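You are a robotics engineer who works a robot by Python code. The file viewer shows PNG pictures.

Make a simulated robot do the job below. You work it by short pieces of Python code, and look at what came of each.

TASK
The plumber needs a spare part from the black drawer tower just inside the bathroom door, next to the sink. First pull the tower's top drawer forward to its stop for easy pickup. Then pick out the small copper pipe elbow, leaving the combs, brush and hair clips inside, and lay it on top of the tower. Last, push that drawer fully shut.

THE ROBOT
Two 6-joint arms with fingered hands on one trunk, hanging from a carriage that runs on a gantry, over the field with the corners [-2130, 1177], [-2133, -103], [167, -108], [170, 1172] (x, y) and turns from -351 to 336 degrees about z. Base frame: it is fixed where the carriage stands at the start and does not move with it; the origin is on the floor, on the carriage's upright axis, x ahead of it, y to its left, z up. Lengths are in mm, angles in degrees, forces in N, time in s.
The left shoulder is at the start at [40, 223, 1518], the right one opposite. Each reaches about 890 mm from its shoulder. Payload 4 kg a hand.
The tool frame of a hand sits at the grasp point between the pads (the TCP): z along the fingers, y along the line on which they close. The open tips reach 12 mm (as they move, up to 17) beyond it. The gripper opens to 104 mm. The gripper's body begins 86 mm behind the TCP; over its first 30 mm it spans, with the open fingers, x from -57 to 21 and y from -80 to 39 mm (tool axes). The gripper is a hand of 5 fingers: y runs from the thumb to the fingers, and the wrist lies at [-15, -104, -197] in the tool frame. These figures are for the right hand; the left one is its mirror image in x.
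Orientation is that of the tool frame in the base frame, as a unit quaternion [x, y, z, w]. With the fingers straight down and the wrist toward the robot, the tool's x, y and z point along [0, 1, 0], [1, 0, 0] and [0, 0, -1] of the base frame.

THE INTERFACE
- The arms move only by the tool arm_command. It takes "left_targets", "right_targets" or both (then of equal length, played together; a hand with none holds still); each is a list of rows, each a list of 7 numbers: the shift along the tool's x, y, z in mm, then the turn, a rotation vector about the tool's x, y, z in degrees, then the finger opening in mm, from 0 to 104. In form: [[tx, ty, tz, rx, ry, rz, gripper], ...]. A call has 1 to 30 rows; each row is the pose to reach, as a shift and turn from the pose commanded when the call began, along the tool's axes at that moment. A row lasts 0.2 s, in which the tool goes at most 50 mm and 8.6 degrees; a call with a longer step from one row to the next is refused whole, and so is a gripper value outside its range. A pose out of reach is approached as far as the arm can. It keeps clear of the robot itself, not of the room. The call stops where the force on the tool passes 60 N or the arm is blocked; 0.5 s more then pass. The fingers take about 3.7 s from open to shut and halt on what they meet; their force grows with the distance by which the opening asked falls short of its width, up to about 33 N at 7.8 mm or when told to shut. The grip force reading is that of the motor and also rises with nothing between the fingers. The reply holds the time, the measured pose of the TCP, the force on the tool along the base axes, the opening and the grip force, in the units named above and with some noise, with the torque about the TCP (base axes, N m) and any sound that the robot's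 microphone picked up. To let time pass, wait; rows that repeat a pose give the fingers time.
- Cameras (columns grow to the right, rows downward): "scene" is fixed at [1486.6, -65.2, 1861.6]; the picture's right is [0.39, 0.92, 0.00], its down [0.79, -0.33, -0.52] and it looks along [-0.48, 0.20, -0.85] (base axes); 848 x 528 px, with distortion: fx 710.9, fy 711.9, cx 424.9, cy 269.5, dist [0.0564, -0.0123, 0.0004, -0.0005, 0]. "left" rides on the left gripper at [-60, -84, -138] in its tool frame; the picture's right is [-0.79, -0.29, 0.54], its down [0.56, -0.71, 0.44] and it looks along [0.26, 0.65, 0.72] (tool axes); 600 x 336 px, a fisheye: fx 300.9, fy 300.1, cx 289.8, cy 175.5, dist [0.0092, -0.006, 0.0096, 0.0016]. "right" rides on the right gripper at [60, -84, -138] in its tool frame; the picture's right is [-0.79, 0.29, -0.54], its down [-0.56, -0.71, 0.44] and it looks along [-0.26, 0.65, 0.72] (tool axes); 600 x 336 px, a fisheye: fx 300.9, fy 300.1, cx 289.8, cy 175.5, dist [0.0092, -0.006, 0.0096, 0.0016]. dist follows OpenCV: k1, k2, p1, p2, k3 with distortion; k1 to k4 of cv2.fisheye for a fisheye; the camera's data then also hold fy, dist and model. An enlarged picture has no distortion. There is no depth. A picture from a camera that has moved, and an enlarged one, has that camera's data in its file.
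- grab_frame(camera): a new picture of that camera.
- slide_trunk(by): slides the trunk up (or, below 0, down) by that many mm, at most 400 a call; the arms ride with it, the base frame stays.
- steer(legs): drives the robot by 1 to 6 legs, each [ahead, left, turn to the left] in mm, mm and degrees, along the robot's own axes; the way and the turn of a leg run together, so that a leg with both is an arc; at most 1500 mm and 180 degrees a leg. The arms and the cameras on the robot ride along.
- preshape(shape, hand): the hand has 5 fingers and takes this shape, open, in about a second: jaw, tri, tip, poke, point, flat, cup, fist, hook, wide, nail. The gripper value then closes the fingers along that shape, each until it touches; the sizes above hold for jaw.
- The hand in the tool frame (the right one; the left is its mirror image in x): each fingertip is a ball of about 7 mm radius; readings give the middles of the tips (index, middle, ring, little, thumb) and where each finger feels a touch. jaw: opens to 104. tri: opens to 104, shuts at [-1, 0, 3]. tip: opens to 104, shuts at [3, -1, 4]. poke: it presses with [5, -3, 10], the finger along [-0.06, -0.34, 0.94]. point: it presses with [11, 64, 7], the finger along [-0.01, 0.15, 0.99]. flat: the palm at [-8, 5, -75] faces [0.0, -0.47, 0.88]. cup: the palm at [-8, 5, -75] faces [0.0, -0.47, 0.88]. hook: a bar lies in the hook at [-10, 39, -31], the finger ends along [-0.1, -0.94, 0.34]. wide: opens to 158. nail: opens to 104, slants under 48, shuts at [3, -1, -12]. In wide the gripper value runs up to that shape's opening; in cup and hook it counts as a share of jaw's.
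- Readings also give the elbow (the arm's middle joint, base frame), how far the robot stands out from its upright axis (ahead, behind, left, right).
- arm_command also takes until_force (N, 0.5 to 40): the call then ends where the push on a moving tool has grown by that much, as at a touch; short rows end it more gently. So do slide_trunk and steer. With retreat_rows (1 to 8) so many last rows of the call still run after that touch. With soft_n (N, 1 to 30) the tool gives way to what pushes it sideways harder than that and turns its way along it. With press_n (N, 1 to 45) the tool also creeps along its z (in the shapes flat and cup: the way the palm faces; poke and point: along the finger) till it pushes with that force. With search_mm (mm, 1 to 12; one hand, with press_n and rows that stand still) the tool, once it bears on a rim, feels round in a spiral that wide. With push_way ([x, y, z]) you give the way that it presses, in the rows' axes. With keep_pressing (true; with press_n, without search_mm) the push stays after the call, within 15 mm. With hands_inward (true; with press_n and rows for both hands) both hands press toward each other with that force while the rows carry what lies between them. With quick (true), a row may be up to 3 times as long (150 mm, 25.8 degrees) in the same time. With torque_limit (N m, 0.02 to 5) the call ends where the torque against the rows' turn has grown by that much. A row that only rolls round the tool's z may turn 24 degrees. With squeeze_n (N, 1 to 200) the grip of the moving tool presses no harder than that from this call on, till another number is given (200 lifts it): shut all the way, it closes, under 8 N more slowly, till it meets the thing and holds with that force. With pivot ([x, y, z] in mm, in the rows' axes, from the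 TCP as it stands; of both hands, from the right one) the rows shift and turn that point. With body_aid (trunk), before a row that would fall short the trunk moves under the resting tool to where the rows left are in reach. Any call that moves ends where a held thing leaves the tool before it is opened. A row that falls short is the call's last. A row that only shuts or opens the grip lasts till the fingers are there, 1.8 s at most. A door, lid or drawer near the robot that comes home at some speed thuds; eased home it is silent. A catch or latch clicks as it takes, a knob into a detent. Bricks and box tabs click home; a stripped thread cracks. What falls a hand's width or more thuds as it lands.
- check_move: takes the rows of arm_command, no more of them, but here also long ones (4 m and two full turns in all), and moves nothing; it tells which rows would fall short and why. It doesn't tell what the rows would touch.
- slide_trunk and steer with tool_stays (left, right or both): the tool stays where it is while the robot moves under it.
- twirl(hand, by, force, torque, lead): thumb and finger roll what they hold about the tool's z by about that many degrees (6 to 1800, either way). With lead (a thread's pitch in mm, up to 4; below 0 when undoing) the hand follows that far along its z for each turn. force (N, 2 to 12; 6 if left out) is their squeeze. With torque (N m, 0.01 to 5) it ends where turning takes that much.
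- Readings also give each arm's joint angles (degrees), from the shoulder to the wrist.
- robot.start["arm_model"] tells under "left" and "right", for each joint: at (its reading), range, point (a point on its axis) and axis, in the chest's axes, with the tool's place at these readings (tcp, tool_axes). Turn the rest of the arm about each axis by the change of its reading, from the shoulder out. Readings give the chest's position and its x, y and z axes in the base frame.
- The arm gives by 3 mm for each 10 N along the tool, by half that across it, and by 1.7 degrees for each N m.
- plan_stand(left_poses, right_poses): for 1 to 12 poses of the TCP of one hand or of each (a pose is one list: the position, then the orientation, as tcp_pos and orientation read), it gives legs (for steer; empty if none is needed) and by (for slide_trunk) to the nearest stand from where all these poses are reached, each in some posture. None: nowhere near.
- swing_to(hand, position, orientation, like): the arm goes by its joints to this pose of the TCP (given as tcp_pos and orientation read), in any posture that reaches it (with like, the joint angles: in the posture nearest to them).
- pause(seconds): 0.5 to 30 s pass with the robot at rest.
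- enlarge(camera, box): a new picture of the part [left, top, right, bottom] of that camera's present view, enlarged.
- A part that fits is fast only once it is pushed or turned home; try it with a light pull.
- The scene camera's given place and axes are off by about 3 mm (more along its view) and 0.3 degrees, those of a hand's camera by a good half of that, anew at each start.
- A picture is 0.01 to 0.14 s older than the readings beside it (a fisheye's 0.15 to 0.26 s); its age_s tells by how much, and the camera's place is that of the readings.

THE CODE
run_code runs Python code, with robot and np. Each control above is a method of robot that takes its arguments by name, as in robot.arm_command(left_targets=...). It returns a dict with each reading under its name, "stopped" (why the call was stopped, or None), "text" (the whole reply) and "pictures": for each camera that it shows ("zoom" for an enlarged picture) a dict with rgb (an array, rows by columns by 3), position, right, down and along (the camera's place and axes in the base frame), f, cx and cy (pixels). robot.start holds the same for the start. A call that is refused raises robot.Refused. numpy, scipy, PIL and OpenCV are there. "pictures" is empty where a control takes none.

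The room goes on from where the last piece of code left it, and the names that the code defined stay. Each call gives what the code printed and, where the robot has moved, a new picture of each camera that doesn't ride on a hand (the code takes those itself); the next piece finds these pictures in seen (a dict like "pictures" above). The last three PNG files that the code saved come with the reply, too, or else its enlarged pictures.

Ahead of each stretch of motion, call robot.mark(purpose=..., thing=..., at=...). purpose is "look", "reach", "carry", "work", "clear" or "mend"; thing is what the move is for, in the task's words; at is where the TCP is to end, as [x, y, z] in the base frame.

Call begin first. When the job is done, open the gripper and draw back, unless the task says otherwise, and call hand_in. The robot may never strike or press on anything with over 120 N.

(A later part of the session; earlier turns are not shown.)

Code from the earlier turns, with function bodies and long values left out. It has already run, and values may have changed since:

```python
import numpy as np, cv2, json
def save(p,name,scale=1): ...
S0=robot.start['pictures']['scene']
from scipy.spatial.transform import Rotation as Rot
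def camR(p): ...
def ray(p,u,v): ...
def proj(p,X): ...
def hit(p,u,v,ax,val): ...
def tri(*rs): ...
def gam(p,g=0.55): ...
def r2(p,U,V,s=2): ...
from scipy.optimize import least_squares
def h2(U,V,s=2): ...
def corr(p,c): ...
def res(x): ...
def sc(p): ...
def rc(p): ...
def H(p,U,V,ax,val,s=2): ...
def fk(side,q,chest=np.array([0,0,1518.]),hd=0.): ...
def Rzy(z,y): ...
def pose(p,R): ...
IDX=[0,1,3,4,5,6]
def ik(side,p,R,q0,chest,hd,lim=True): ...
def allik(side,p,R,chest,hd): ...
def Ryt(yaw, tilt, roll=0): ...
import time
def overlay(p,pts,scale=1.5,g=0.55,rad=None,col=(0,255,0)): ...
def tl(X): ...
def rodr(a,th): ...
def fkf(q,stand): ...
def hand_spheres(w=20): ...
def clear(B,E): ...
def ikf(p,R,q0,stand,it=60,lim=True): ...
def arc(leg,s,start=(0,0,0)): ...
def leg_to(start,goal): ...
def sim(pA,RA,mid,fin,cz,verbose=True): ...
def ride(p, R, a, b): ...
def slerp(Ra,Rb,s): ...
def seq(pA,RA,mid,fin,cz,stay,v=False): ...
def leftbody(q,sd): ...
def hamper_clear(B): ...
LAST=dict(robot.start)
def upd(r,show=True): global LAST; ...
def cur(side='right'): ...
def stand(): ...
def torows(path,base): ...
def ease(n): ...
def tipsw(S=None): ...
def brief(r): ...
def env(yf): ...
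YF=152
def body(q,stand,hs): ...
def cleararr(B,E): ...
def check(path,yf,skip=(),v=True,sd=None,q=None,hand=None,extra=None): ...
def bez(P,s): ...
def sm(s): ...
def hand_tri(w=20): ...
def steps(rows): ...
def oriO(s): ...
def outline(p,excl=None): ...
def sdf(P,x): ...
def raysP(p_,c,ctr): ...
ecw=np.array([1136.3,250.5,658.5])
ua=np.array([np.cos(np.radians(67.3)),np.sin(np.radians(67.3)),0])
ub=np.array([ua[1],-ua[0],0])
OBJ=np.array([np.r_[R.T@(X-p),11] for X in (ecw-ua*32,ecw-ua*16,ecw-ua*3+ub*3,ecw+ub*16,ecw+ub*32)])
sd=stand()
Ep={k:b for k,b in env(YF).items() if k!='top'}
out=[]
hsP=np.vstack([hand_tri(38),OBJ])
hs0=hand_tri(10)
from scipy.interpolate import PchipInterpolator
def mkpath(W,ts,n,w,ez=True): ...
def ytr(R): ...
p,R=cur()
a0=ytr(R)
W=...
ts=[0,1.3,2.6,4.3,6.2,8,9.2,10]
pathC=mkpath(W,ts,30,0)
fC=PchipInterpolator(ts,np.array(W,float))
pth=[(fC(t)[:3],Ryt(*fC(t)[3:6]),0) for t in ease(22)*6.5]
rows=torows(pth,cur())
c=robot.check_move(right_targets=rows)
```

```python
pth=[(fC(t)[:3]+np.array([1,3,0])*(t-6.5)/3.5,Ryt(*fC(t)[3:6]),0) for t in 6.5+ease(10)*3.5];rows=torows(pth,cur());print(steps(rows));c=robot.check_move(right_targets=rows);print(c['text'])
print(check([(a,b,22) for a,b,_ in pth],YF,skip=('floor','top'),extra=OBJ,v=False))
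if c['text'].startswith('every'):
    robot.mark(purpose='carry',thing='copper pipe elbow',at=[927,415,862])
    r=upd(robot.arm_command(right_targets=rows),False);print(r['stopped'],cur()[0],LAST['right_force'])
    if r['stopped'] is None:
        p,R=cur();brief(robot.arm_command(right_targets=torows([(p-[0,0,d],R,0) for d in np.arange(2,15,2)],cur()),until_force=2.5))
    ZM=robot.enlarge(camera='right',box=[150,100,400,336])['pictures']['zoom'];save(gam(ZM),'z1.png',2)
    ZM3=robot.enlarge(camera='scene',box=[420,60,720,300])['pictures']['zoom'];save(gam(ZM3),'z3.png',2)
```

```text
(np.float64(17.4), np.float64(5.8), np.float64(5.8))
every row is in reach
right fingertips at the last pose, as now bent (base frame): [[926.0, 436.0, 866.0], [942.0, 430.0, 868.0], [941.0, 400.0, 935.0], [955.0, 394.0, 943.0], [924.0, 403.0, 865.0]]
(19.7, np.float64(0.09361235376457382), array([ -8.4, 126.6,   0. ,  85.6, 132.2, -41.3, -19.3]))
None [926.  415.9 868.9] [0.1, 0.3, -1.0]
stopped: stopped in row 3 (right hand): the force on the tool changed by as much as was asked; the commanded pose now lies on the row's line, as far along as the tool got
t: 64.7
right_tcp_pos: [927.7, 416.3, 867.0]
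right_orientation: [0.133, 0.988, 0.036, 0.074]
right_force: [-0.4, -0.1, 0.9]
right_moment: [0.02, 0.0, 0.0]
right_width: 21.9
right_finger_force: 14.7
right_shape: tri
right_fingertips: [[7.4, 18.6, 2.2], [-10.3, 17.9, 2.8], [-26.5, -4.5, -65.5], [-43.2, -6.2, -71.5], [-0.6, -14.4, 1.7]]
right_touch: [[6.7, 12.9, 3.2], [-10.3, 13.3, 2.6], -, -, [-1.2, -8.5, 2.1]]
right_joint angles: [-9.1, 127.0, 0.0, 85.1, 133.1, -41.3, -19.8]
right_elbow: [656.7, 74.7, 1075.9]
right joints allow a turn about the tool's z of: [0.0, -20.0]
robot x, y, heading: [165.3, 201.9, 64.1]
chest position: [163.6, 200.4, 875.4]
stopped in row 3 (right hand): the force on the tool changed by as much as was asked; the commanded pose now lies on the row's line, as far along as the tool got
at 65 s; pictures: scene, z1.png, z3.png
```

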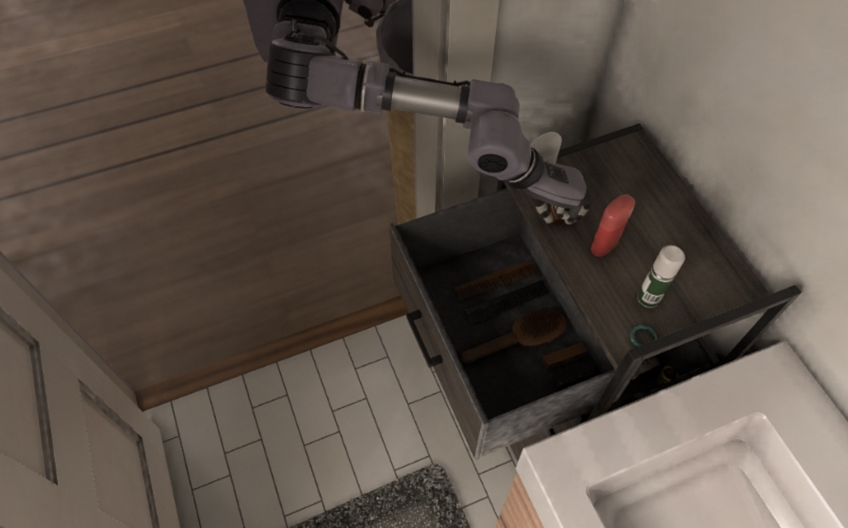

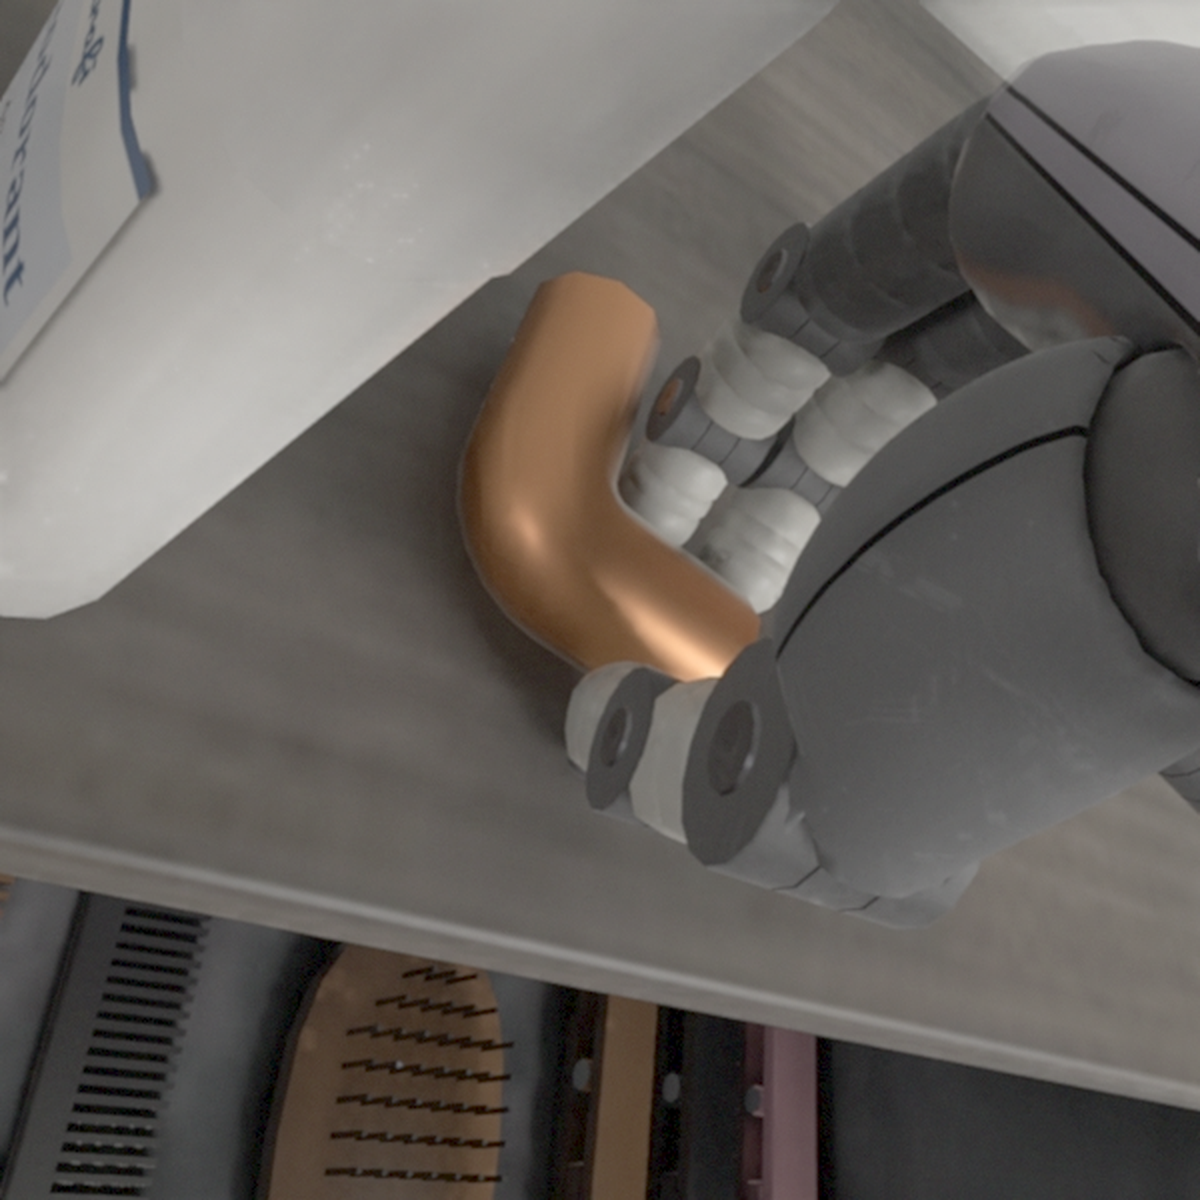

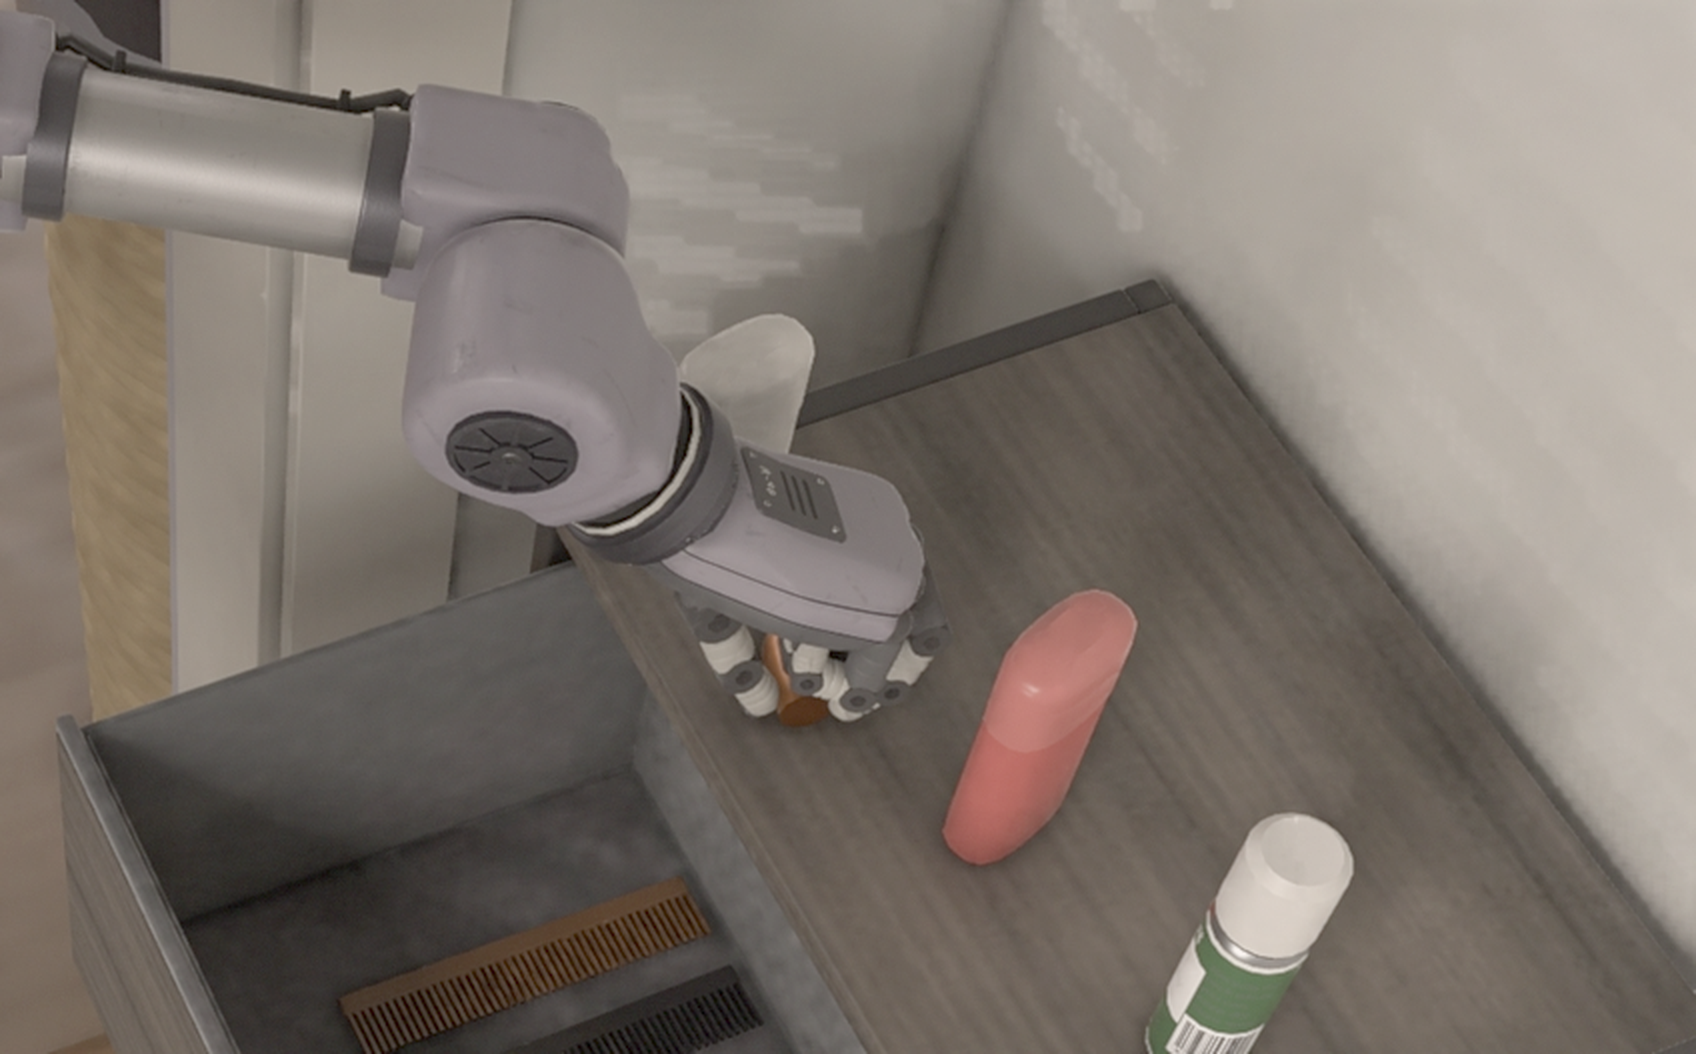

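```python
t0=time.time();hs0=hand_tri(10);o2=[];E360=env(362)
for yaw in (0,20,40,60,80):
 for tilt in (10,25,40):
  for roll in (-15,0,15,30):
   Rq=Ryt(yaw,tilt,roll);S=hs0[:,:3]@Rq.T;lead=(S[:,1]+hs0[:,3]);tipl=lead[[8,17]].max()
   c=clear(np.c_[S+[1000,362-tipl,803],hs0[:,3]],E360)
   if c['front'][0]<-1.5 or c['top'][0]<10 or c['white'][0]<25: continue
   for cy,hd in ((200,64),(120,64),(40,64),(160,56),(100,56),(-20,64)):
    for x in (1000,1060):
     sd_=[163,cy,875,hd];q=np.array([-35,125,0,65,110,-35,20.]);Q=[];ok=True
     for yf in (362,290,220,152,120):
        q,e=ikf([x,yf-tipl,803],Rq,q,sd_,60)
        if e>.5: ok=False;break
        Q.append(q[IDX])
     if ok:
        Q=np.array(Q)
        if Q[:,4].max()<-12: print(yaw,tilt,roll,x,(cy,hd),Q[0].round(),Q[-1].round(),c['top'])
print(time.time()-t0)
```

```text
60 25 30 1000 (160, 56) [ 66.  52.  48.  81. -83. -23.] [  71.   72.   30.   90. -101.  -41.] (14.4, 5)
60 40 30 1000 (160, 56) [ 52.  58.  56. 104. -68. -32.] [ 43.  80.  34. 129. -89. -51.] (18.5, 6)
2.962311267852783
at 65 s; pictures: none, as the robot has not moved
```

```python
t0=time.time();o2=[]
for w in (90,):
 hs0=hand_tri(w)
 for yaw in (30,45,60,75):
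  for tilt in (10,18,26):
   for roll in (-10,0,10,20):
    Rq=Ryt(yaw,tilt,roll);S=hs0[:,:3]@Rq.T;lead=(S[:,1]+hs0[:,3]);k=lead.argmax();tipl=lead.max()
    if k not in (6,7,8,15,16,17): continue
    z=792-S[[8,17],2].mean();dx=-S[k,0]
    c=clear(np.c_[S+[1000+dx,362-tipl,z],hs0[:,3]],E360)
    if c['top'][0]<14 or c['white'][0]<25 or c['bar'][0]<8: continue
    for cy,hd in ((200,64),(120,64),(40,64),(160,56),(100,56),(-20,64),(200,52)):
     for x in (1000,1060):
      sd_=[163,cy,875,hd];q=np.array([-35,125,0,65,110,-35,20.]);Q=[];ok=True
      for yf in (362,290,220,152,125):
        q,e=ikf([x+dx,yf-tipl,z],Rq,q,sd_,60)
        if e>.5: ok=False;break
        Q.append(q[IDX])
      if ok:
        Q=np.array(Q)
        if Q[:,4].max()<-12 and Q[:,1].min()>93: print(yaw,tilt,roll,x,(cy,hd),k,Q[0].round(),Q[-1].round(),c['top'])
print(time.time()-t0)
```

```text
6.33610200881958
at 65 s; pictures: none, as the robot has not moved
```

```python
sd_=[163,60,875,64]
for a,x in (((60,18,0),990),((75,10,0),980),((45,18,10),1000),((45,15,10),1050),((70,15,0),930)):
    q=np.array([-10,120,0,80,120,-40,0.]);print(a,x)
    for y in (300,260,220,180,140,100,60):
        q2,e=ikf([x,y,775],Ryt(*a),q,sd_,200,lim=False);print('  ',y,q2[IDX].round(),round(e,1))
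        if e<.5:q=q2
```

```text
(60, 18, 0) 990
   300 [-23. 120.  83. 131. -16.  -9.] 0.0
   260 [ -4. 101.  89.  97. -32.   5.] 0.1
   220 [ 23.  80.  87.  78. -59.   1.] 17.7
   180 [  7.  96.  80. 105. -50. -11.] 34.3
   140 [ 14.  93.  70. 109. -61. -22.] 46.2
   100 [ 15.  94.  61. 116. -67. -32.] 56.2
   60 [ 15.  95.  52. 122. -73. -41.] 62.3
(75, 10, 0) 980
   300 [-37. 131.  57. 181. -43. -57.] 0.0
   260 [-28. 124.  64. 167. -42. -52.] 0.0
   220 [-13. 113.  72. 145. -44. -41.] 0.0
   180 [  6.  98.  76. 119. -57. -30.] 21.3
   140 [  8.  99.  71. 122. -63. -35.] 21.2
   100 [ 16.  95.  62. 118. -75. -41.] 27.7
   60 [ 17.  95.  54. 120. -81. -48.] 34.5
(45, 18, 10) 1000
   300 [-22. 115.  86.  99. -15.  31.] 0.0
   260 [ -3.  98.  89.  85. -32.  27.] 0.0
   220 [  3.  95.  87.  89. -40.  20.] 25.7
   180 [  6.  96.  80.  99. -48.   8.] 36.7
   140 [ 14.  92.  70. 104. -59.  -5.] 48.0
   100 [ 14.  94.  61. 112. -64. -16.] 57.9
   60 [ 14.  95.  51. 120. -69. -27.] 63.7
(45, 15, 10) 1050
   300 [-45. 131.  49. 182. -30. -32.] 0.0
   260 [-36. 125.  57. 168. -28. -28.] 0.0
   220 [-23. 116.  65. 145. -29. -16.] 0.0
   180 [ -0.  99.  73. 108. -40.  -1.] 0.0
   140 [  5.  97.  69. 108. -47.  -5.] 16.4
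   100 [ 12.  93.  60. 110. -58. -16.] 20.3
   60 [ 13.  95.  52. 116. -63. -24.] 25.9
(70, 15, 0) 930
   300 [-11. 113.  93. 117. -26.  -7.] 0.0
   260 [ 17.  85.  96.  87. -56.  -0.] 16.6
   220 [  6.  99.  91. 107. -49.  -9.] 33.7
   180 [ 15.  93.  82. 109. -64. -19.] 47.1
   140 [ 16.  94.  74. 115. -71. -27.] 61.6
   100 [ 17.  95.  65. 120. -78. -36.] 72.9
   60 [ 17.  95.  55. 124. -85. -44.] 80.4
at 65 s; pictures: none, as the robot has not moved
```

```python
p,R=cur();sd=stand();pR=p+R@[-2,0,0]+[0,-12,45]
qR,e=ikf(pR,R,LAST['right_joint angles'],sd);print(qR,e);hs0=hand_tri(36)
st0=np.array([sd[0],sd[1],sd[3]])
for FIN2 in ([160,130,46],[160,120,50]):
  lg=leg_to(st0,FIN2);cs=[]
  for s in np.linspace(0,1,21):
    a=arc(lg,s,st0);pp,_,B=body(qR,[a[0],a[1],sd[2],a[2]],hs0);cs.append(round(cleararr(B,env(YF)).min()))
  sd2=[FIN2[0],FIN2[1],sd[2],FIN2[2]];print(FIN2,cs,pp,'max x',max(arc(lg,s,st0)[0] for s in np.linspace(0,1,21)),hamper_clear(leftbody(LAST['left_joint angles'],sd2)[2]))
  for a in ((80,50,-5),(85,45,0),(75,50,5),(87,50,-12)):
    Rq=Ryt(*a);S=hs0[:,:3]@Rq.T;lead=S[:,1]+hs0[:,3];tipl=lead[[8,17]].max();z=803-S[[8,17],2].mean();Q=[];q=np.array([40,50,0,60,110,-55,-70.])
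    for yf in (362,290,220,152,122):
        q,e=ikf([1000,yf-tipl,z],Rq,q,sd2,100);Q.append(np.r_[q[IDX],e])
        if yf==362: c=clear(body(q,sd2,hs0)[2],E360)
    P_=[];wc=1e9
    for s in np.linspace(0,1,11):
        pp,_,B=body(qR+(q-qR)*s,sd2,hs0);P_.append(pp);wc=min(wc,cleararr(B,env(YF)).min())
    P_=np.array(P_);print('  ',a,Q[0].round(),Q[-1].round(),'lead',lead[[8,17]],c['front'],c['top'],c['bar'],'swing mid',P_[5],'len',np.linalg.norm(np.diff(P_,axis=0),axis=1).sum().round(),round(wc))
```

```text
[ -7.9 130.6   0.   79.1 140.3 -47.2 -25. ] 0.0006490640146372046
[160, 130, 46] [28, 31, 35, 44, 53, 57, 65, 75, 86, 99, 90, 82, 76, 73, 72, 73, 76, 76, 77, 80, 86] [951.2  83.9 912.3] max x 164.8908503009157 69.64502920743195
   (80, 50, -5) [ 54.  39.  64.  89. -58. -53.   0.] [ 34.  71.  59. 133. -65. -70.   0.] lead [27.1 23.4] (0.0, 8) (25.1, 15) (9.5, 45) swing mid [986.9   3.3 865.8] len 241.0 30
   (85, 45, 0) [ 70.  37.  41.  86. -74. -62.   0.] [ 62.  61.  38. 107. -90. -68.   0.] lead [27.6 26.6] (-0.0, 8) (21.3, 15) (12.6, 45) swing mid [997.8 -82.1 880.6] len 422.0 30
   (75, 50, 5) [ 58.  39.  56.  92. -63. -52.   0.] [ 43.  67.  51. 126. -73. -64.   0.] lead [26.6 23.6] (-0.0, 8) (25.3, 15) (8.6, 45) swing mid [990.4 -23.2 872.6] len 295.0 30
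   (87, 50, -12) [ 54.  40.  62.  91. -59. -59.   0.] [ 36.  71.  57. 133. -67. -75.   0.] lead [27.1 23.9] (-0.0, 8) (24.4, 15) (9.6, 45) swing mid [987.1  -1.3 866.2] len 249.0 30
[160, 120, 50] [28, 31, 34, 41, 50, 54, 58, 65, 73, 83, 94, 95, 87, 81, 76, 73, 72, 72, 74, 76, 76] [952.5 129.2 912.3] max x 164.6162087465076 94.76809427489212
   (80, 50, -5) [ 49.  46.  68.  93. -55. -51.   0.] [ 19.  82.  58. 153. -60. -78.   0.] lead [27.1 23.4] (0.0, 8) (25.1, 15) (9.5, 45) swing mid [986.2  67.3 864.4] len 177.0 30
   (85, 45, 0) [ 64.  42.  48.  90. -72. -58.   0.] [ 50.  69.  44. 119. -85. -67.   0.] lead [27.6 26.6] (-0.0, 8) (21.3, 15) (12.6, 45) swing mid [1000.   -13.8  887.8] len 333.0 30
   (75, 50, 5) [ 53.  45.  61.  96. -60. -50.   0.] [ 31.  76.  53. 140. -68. -68.   0.] lead [26.6 23.6] (-0.0, 8) (25.3, 15) (8.5, 45) swing mid [991.9  39.4 874.9] len 227.0 30
   (87, 50, -12) [ 49.  46.  67.  95. -56. -57.   0.] [ 21.  81.  57. 152. -62. -82.   0.] lead [27.1 23.9] (-0.0, 8) (24.4, 15) (9.7, 45) swing mid [986.9  62.1 865.4] len 185.0 30
at 65 s; pictures: none, as the robot has not moved
```

```python
p,R=cur();sx=R@np.array([-2.5,0,0]);sx[2]=0
path=[(p,R,30),(p+sx*0.6+[0,0,1],R,35),(p+sx+[0,0,7],R,36),(p+sx+[0,0,18],R,36),(p+sx+[0,-2,31],R,36),(p+sx+[0,-7,41],R,36),(p+sx+[0,-12,45],R,36)]
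robot.mark(purpose='clear',thing='copper pipe elbow',at=path[-1][0].tolist())
brief(robot.arm_command(right_targets=torows(path,cur())))
ZN=robot.enlarge(camera='right',box=[100,100,400,336])['pictures']['zoom'];save(gam(ZN),'z1.png',1.5)
```

```text
stopped: None
t: 67.3
right_tcp_pos: [929.7, 402.4, 911.1]
right_orientation: [0.133, 0.988, 0.036, 0.074]
right_force: [-0.2, -0.5, 0.1]
right_moment: [0.01, -0.01, -0.03]
right_width: 35.6
right_finger_force: 0.1
right_shape: tri
right_fingertips: [[7.9, 24.1, 4.1], [-9.4, 24.8, 3.5], [-25.5, -7.0, -55.6], [-42.3, -8.7, -62.6], [0.1, -27.6, 2.4]]
right_joint angles: [-7.9, 130.5, 0.0, 79.2, 140.2, -47.2, -24.8]
right_elbow: [642.9, 77.9, 1092.6]
right joints allow a turn about the tool's z of: [100.0, -10.0]
robot x, y, heading: [165.3, 201.9, 64.1]
chest position: [163.4, 200.3, 875.4]
at 67 s; pictures: scene, z1.png
```

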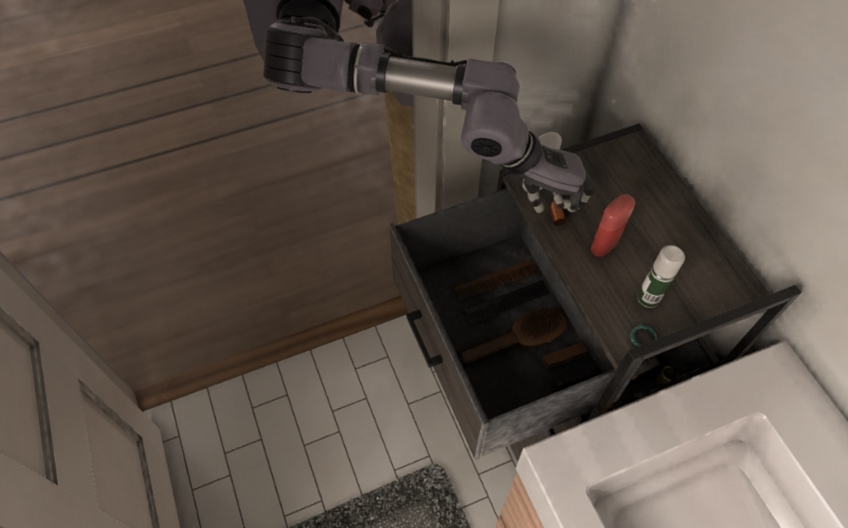

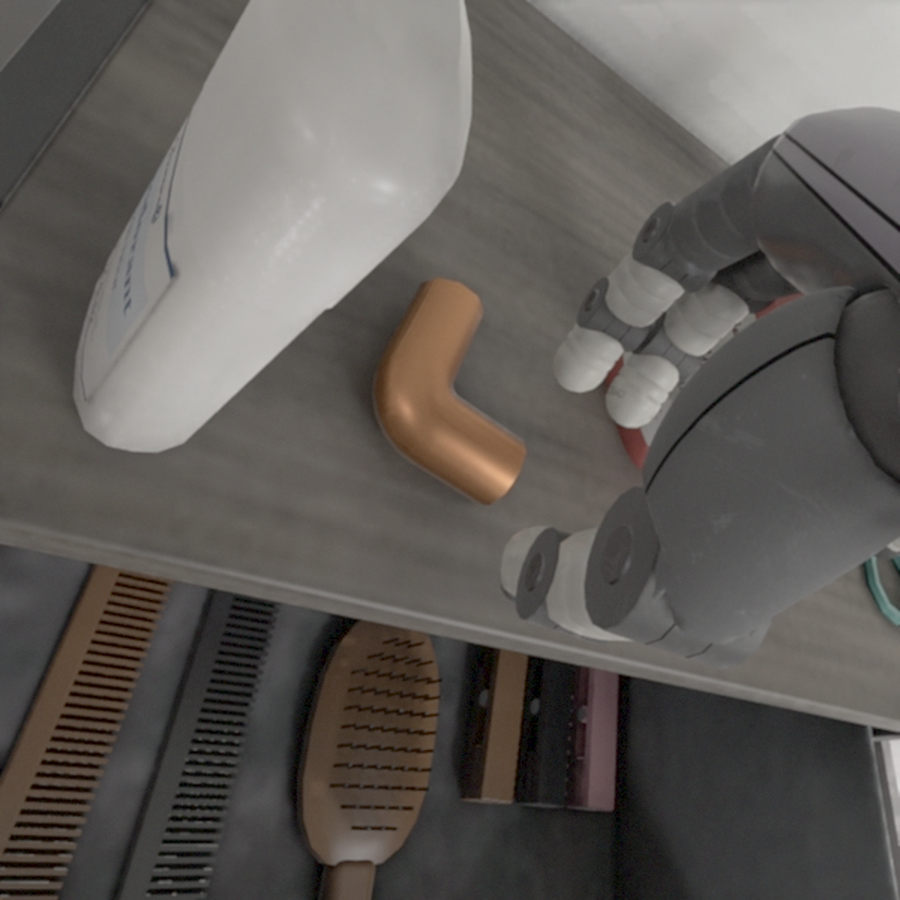

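```python
sd=stand();FIN2=[159,120,48.5];lg=leg_to(np.array([sd[0],sd[1],sd[3]]),FIN2)
RQ=Ryt(83,50,-3);S=hs0[:,:3]@RQ.T;lead=S[:,1]+hs0[:,3];tipl=lead[[8,17]].max();zQ=803-S[[8,17],2].mean();pQ=np.array([1000,130-tipl,zQ]);print(lg,pQ,lead[[8,17]])
robot.mark(purpose='reach',thing='top drawer',at=pQ.tolist())
r=upd(robot.steer(legs=[[float(v) for v in lg]]),False);sd=stand();print(r['stopped'],sd,cur()[0])
q=np.array(LAST['right_joint angles']);qQ,e=ikf(pQ,RQ,[30,72,0,58,135,-65,-70],sd,100);print(qQ,e);wc=1e9
for s in np.linspace(0,1,11):
    pp,_,B=body(q+(qQ-q)*s,sd,hs0);wc=min(wc,cleararr(B,env(YF)).min());print(pp,round(wc))
if r['stopped'] is None and e<.5 and wc>18 and qQ[1]<82:
    brief(robot.swing_to(hand='right',position=pQ.tolist(),orientation=Rot.from_matrix(RQ).as_quat().tolist(),like=qQ.tolist()))
    ZO=robot.enlarge(camera='scene',box=[330,170,680,470])['pictures']['zoom'];save(gam(ZO,.5),'z1.png',2)
    q=np.array(LAST['right_joint angles'])
    for yf in (152,200,250,300,340,362,376):
        _,_,q=check([([1000,yf-tipl,zQ],RQ,36)],yf,skip=('front',),q=q)
```

```text
[np.float64(-69.50055945499255), np.float64(-40.96032188960164), np.float64(-15.701136178413748)] [1000.   103.3  786.4] [26.7 24.3]
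None [159.5, 118.3, 876.4, np.float64(48.45401352547615)] [951.4 106.6 911.1]
[ 38.8  70.2   0.   52.7 131.  -71.8 -69.9] 0.0003274540065496164
[951.8 105.6 912.5] 79
[962.9  75.5 916.3] 79
[972.2  49.1 913.3] 79
[980.2  28.2 904.4] 79
[987.   13.9 890.5] 79
[992.7   7.3 873. ] 79
[997.5   9.1 853.4] 79
[1001.    19.8  833.3] 79
[1002.9   39.4  814.4] 79
[1002.8   67.4  798.3] 56
[1000.   103.3  786.4] 22
stopped: None
t: 71.6
right_tcp_pos: [998.9, 102.9, 785.5]
right_orientation: [0.066, 0.903, 0.421, 0.05]
right_force: [0.5, -0.3, 0.4]
right_moment: [0.01, -0.01, 0.0]
right_width: 35.9
right_finger_force: 0.0
right_shape: tri
right_fingertips: [[7.9, 24.8, 3.9], [-9.4, 24.8, 3.5], [-25.5, -7.0, -55.6], [-42.3, -8.7, -62.6], [0.1, -27.6, 2.4]]
right_joint angles: [38.7, 70.3, 0.0, 52.6, 131.4, -71.7, -70.1]
right_elbow: [661.8, -141.7, 804.0]
robot x, y, heading: [158.0, 116.2, 48.4]
chest position: [159.6, 118.8, 876.5]
[1000.  125.  786.] [ 39.  68.  55. 129. -70. -68.] 0.0 [('bar', (9.1, 45)), ('floor', (114.9, 45))]
[1000.  173.  786.] [ 42.  63.  59. 121. -66. -64.] 0.0 [('bar', (9.1, 45)), ('floor', (114.9, 45))]
[1000.  223.  786.] [ 46.  57.  61. 113. -64. -60.] 0.0 [('bar', (9.1, 45)), ('floor', (114.9, 45))]
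[1000.  273.  786.] [ 51.  50.  61. 104. -63. -58.] 0.0 [('bar', (9.1, 45)), ('top', (80.2, 8))]
[1000.  313.  786.] [ 55.  45.  59.  97. -63. -57.] 0.0 [('bar', (9.1, 45)), ('top', (44.7, 7))]
[1000.  335.  786.] [ 57.  42.  57.  94. -63. -58.] 0.0 [('bar', (9.1, 45)), ('top', (24.2, 15))]
[1000.  349.  786.] [ 59.  40.  55.  92. -63. -58.] 0.0 [('bar', (9.1, 45)), ('top', (11.8, 14))]
at 72 s; pictures: scene, z1.png
```

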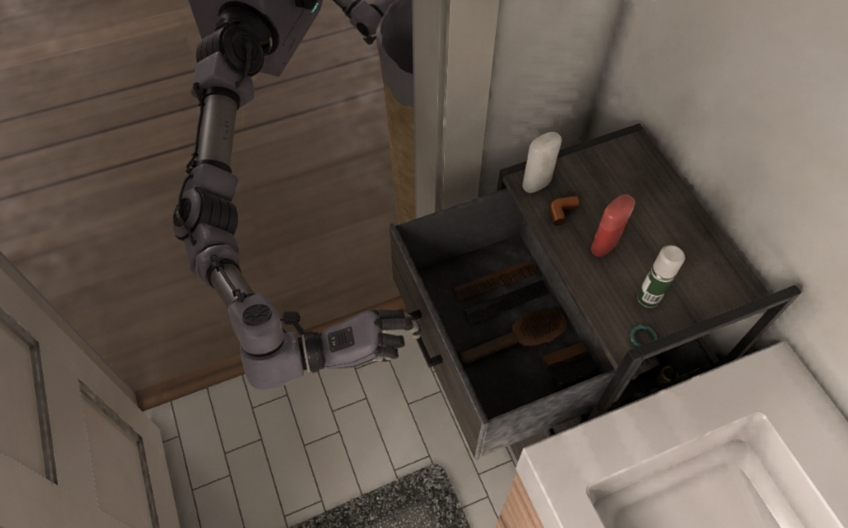

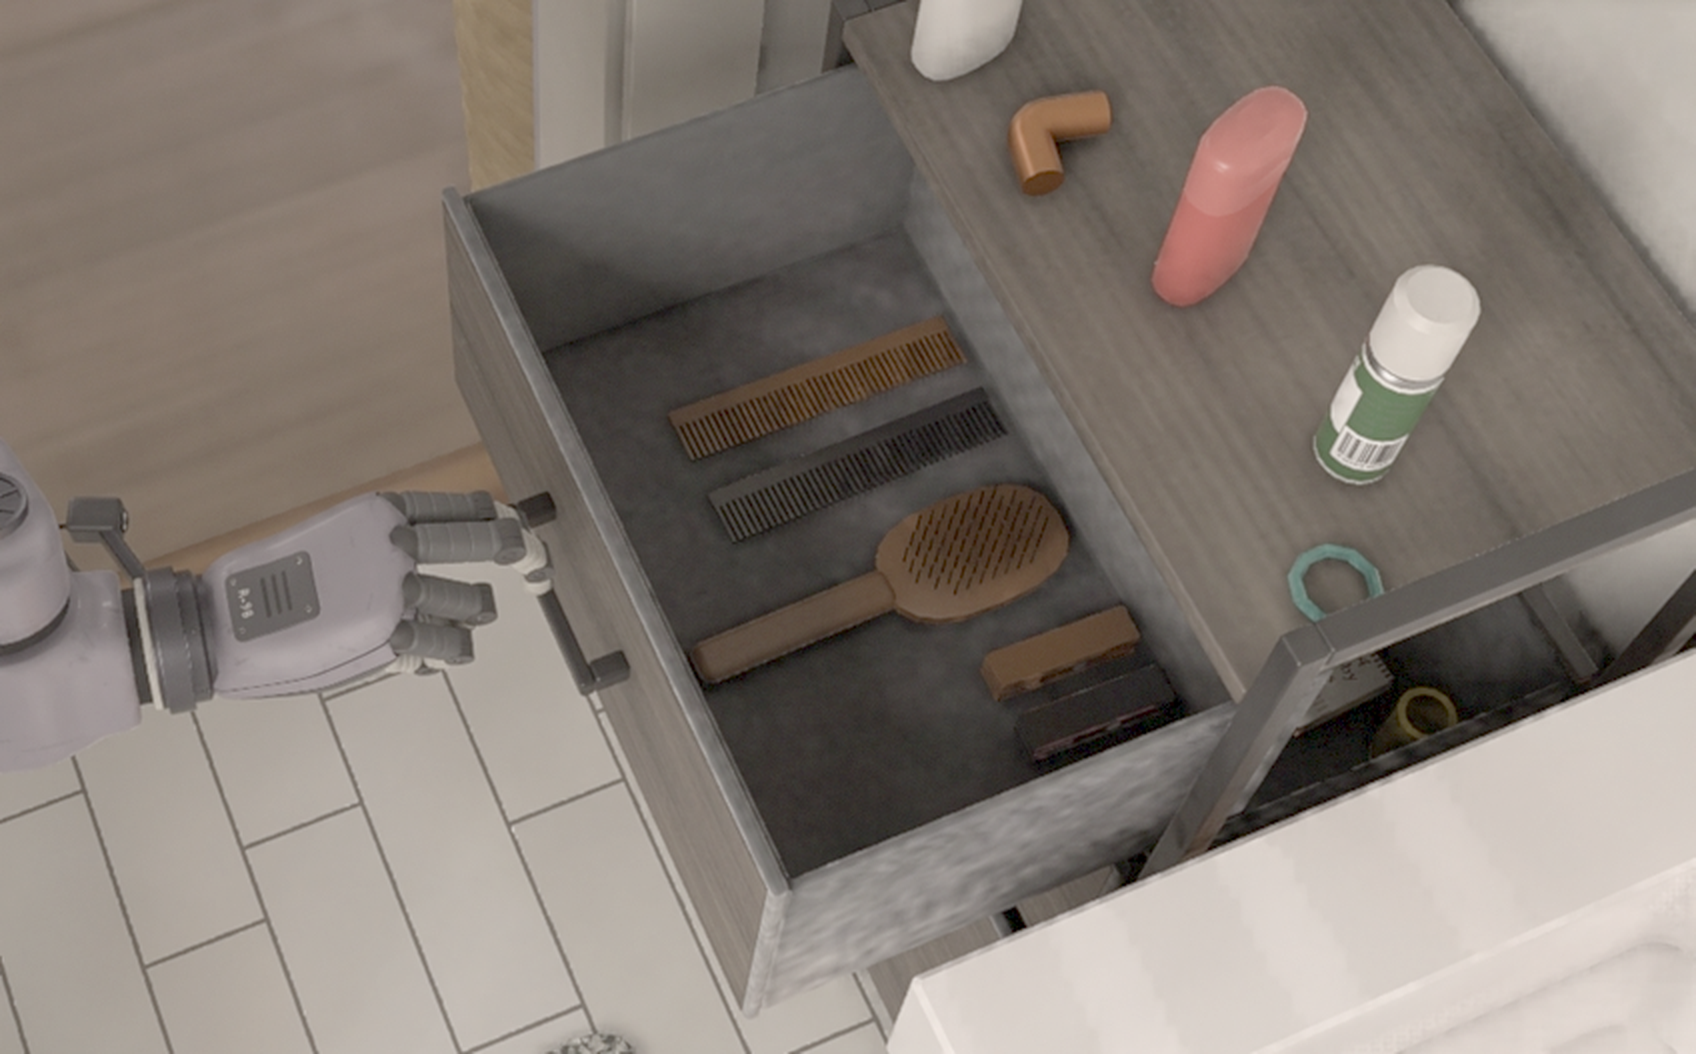

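```python
p,R=cur()
dd=np.cumsum([4,6,6,5,5,7,9,12,14,15,15,15,15,15,15,13,11,9,7,5]);print(dd[-1])
robot.mark(purpose='work',thing='top drawer',at=[1000,336,786])
r=upd(robot.arm_command(right_targets=torows([(p+[0,d,0],RQ,36) for d in dd],(p,RQ))),False);print(r['stopped'],cur()[0],LAST['right_force'],r.get('right_touch'))
if r['stopped'] is None and abs(LAST['right_force'][1])<15:
    p,R=cur();brief(robot.arm_command(right_targets=torows([(p+[0,d,0],RQ,36) for d in np.arange(4,57,4)],(p,RQ)),until_force=12))
ZP=robot.enlarge(camera='scene',box=[440,150,680,450])['pictures']['zoom'];save(gam(ZP,.5),'z1.png',2)
ZP2=robot.enlarge(camera='right',box=[0,0,450,336])['pictures']['zoom'];save(gam(ZP2),'z2.png',1.5)
```

```text
203
None [998.8 303.8 786.7] [0.6, -1.8, 0.5] [[12.0, 26.9, 12.8], None, None, None, None]
stopped: stopped in row 12 (right hand): the force on the tool changed by as much as was asked; the commanded pose now lies on the row's line, as far along as the tool got
t: 78.9
right_tcp_pos: [1001.3, 337.0, 787.9]
right_orientation: [0.067, 0.902, 0.423, 0.051]
right_force: [-1.7, -8.6, -0.6]
right_moment: [0.18, -0.08, 0.06]
right_width: 33.9
right_finger_force: 0.0
right_shape: tri
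right_fingertips: [[8.3, 23.0, 4.5], [-10.0, 24.9, 4.2], [-25.5, -7.0, -55.6], [-42.3, -8.7, -62.6], [0.1, -27.6, 2.4]]
right_touch: [[12.0, 23.5, 11.5], [-9.3, 43.4, 0.3], -, -, -]
right_joint angles: [57.7, 41.3, 0.0, 56.0, 93.9, -62.6, -57.9]
right_elbow: [677.0, 26.5, 760.9]
right joints allow a turn about the tool's z of: [170.0, -10.0]
robot x, y, heading: [158.0, 116.2, 48.4]
chest position: [159.3, 117.1, 875.7]
heard: thud
stopped in row 12 (right hand): the force on the tool changed by as much as was asked; the commanded pose now lies on the row's line, as far along as the tool got
at 79 s; pictures: scene, z1.png, z2.png
```

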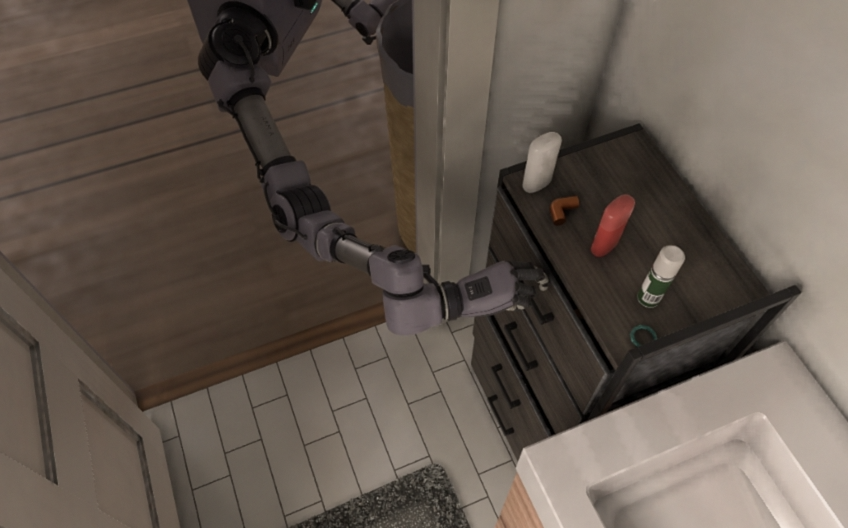

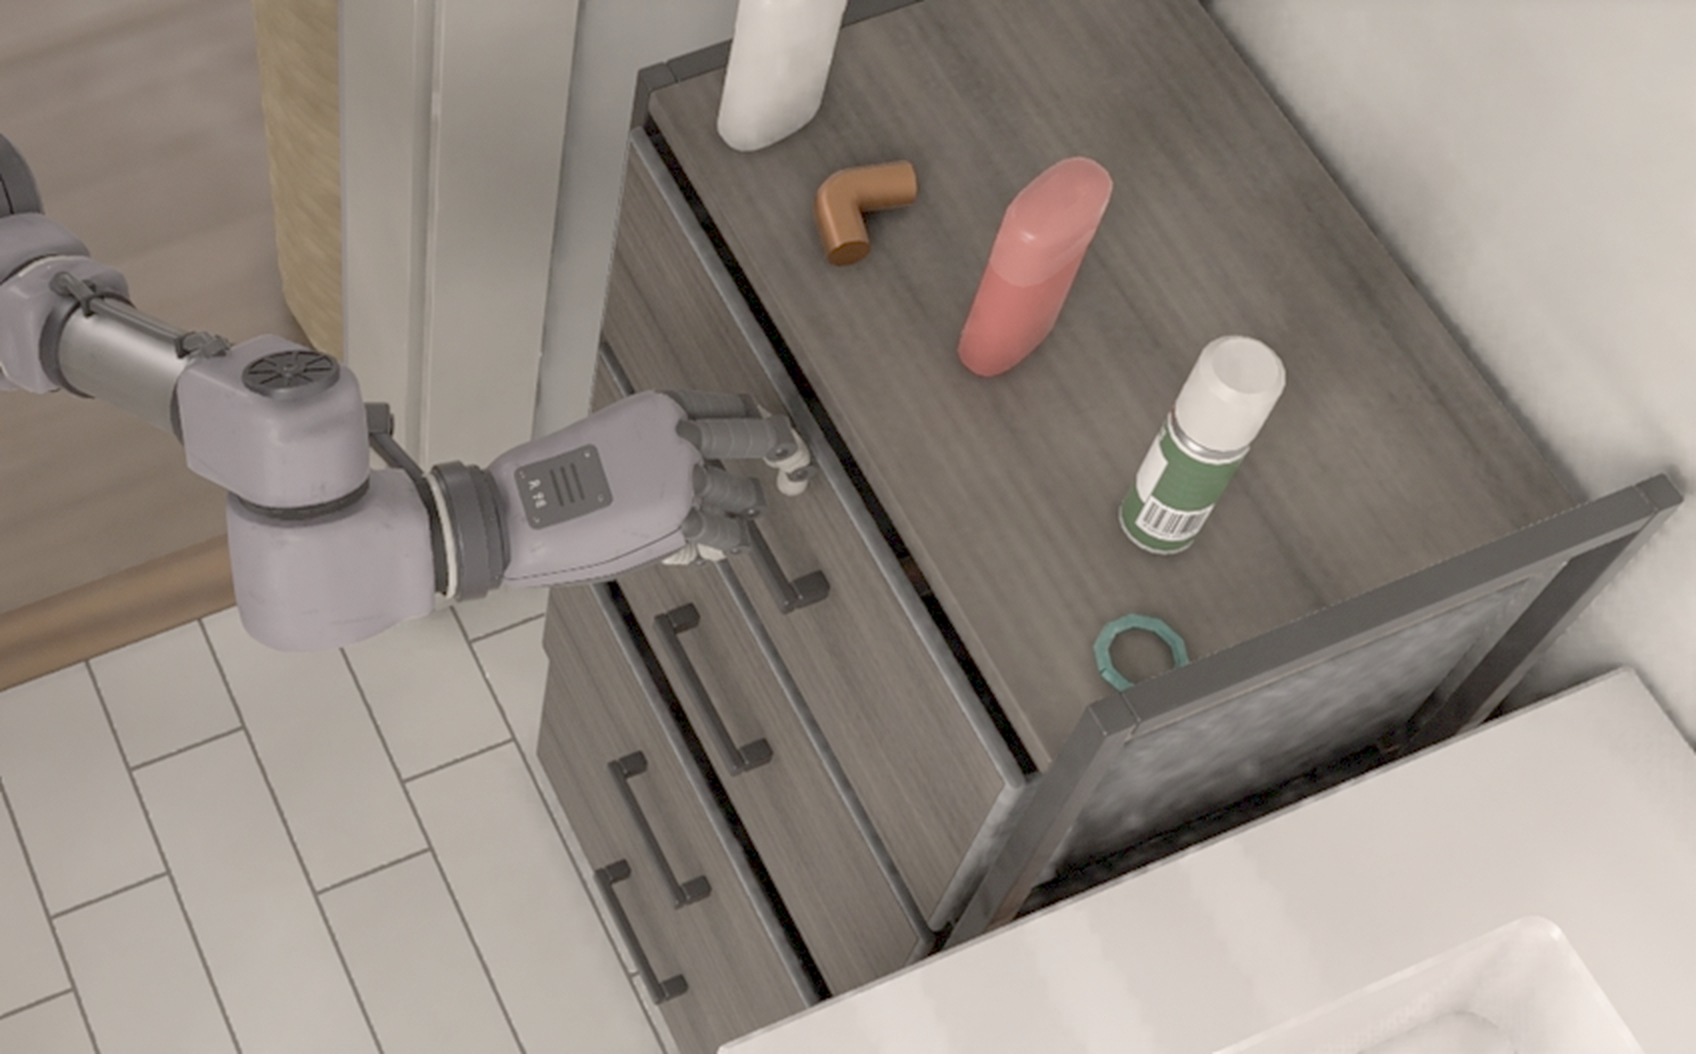

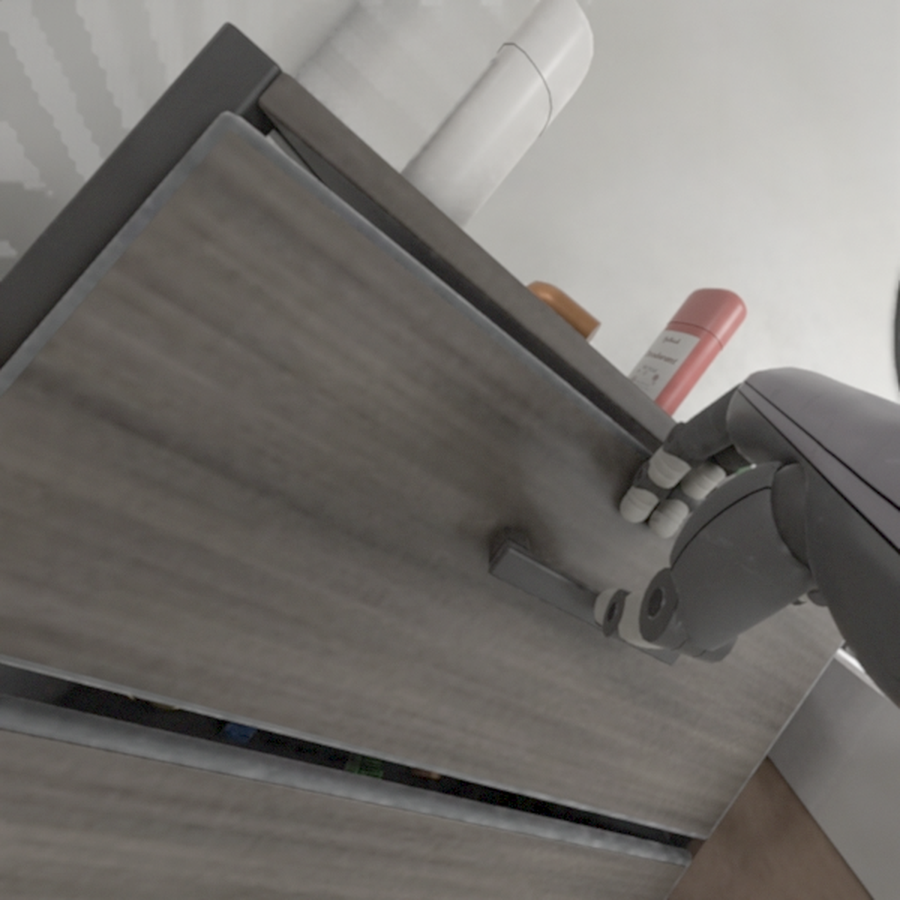

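```python
p,R=cur();pZ=np.array([965,190,795.]);n=13
path=[(p+(pZ-p)*np.array([s*s,s,s*s]),RQ,min(104,36+max(0,i-1)*6.3)) for i,s in enumerate(ease(n))]
print(check(path[1:],365,v=False));rows=torows(path,(p,RQ));c=robot.check_move(right_targets=rows);print(c['text'])
if c['text'].startswith('every'):
    robot.mark(purpose='clear',thing='top drawer',at=pZ.tolist())
    brief(robot.arm_command(right_targets=rows))
ZT2=robot.enlarge(camera='scene',box=[460,110,820,420])['pictures']['zoom'];save(gam(ZT2),'z1.png',2)
ZQ=robot.enlarge(camera='scene',box=[465,260,565,380])['pictures']['zoom']
save(overlay(sc(ZQ),[[950,y,761.5] for y in (337,341.5,346)]+[[1050,y,761.5] for y in (337,341.5,346)],2),'z2.png')
S1=robot.grab_frame(camera='scene')['pictures']['scene'];save({'rgb':np.clip(np.abs(S1['rgb'].astype(int)-S0['rgb'])*4,0,255)},'z3.png',1.5)
```

```text
(15.3, np.float64(0.0037630542472117073), array([ 30. ,  69.5,   0. ,  73.8, 129.7, -54.2, -60.3]))
every row is in reach
right fingertips at the last pose, as now bent (base frame): [[958.0, 213.0, 808.0], [976.0, 213.0, 810.0], [981.0, 144.0, 825.0], [996.0, 135.0, 828.0], [962.0, 180.0, 771.0]]
stopped: None
t: 82.8
right_tcp_pos: [963.2, 195.5, 793.9]
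right_orientation: [0.068, 0.902, 0.423, 0.05]
right_force: [0.7, -0.4, 0.8]
right_moment: [-0.02, 0.01, 0.0]
right_width: 95.6
right_finger_force: 0.1
right_shape: tri
right_fingertips: [[10.8, 57.8, 2.6], [-9.6, 59.0, 3.3], [-25.5, -7.0, -55.6], [-42.3, -8.7, -62.6], [0.6, -58.8, 0.6]]
right_joint angles: [29.6, 69.3, 0.0, 74.3, 129.7, -53.5, -60.2]
right_elbow: [650.9, -151.1, 784.1]
right joints allow a turn about the tool's z of: [40.0, -50.0]
robot x, y, heading: [158.0, 116.2, 48.4]
chest position: [159.1, 119.6, 875.5]
at 85 s; pictures: scene, z1.png, z2.png, z3.png
```

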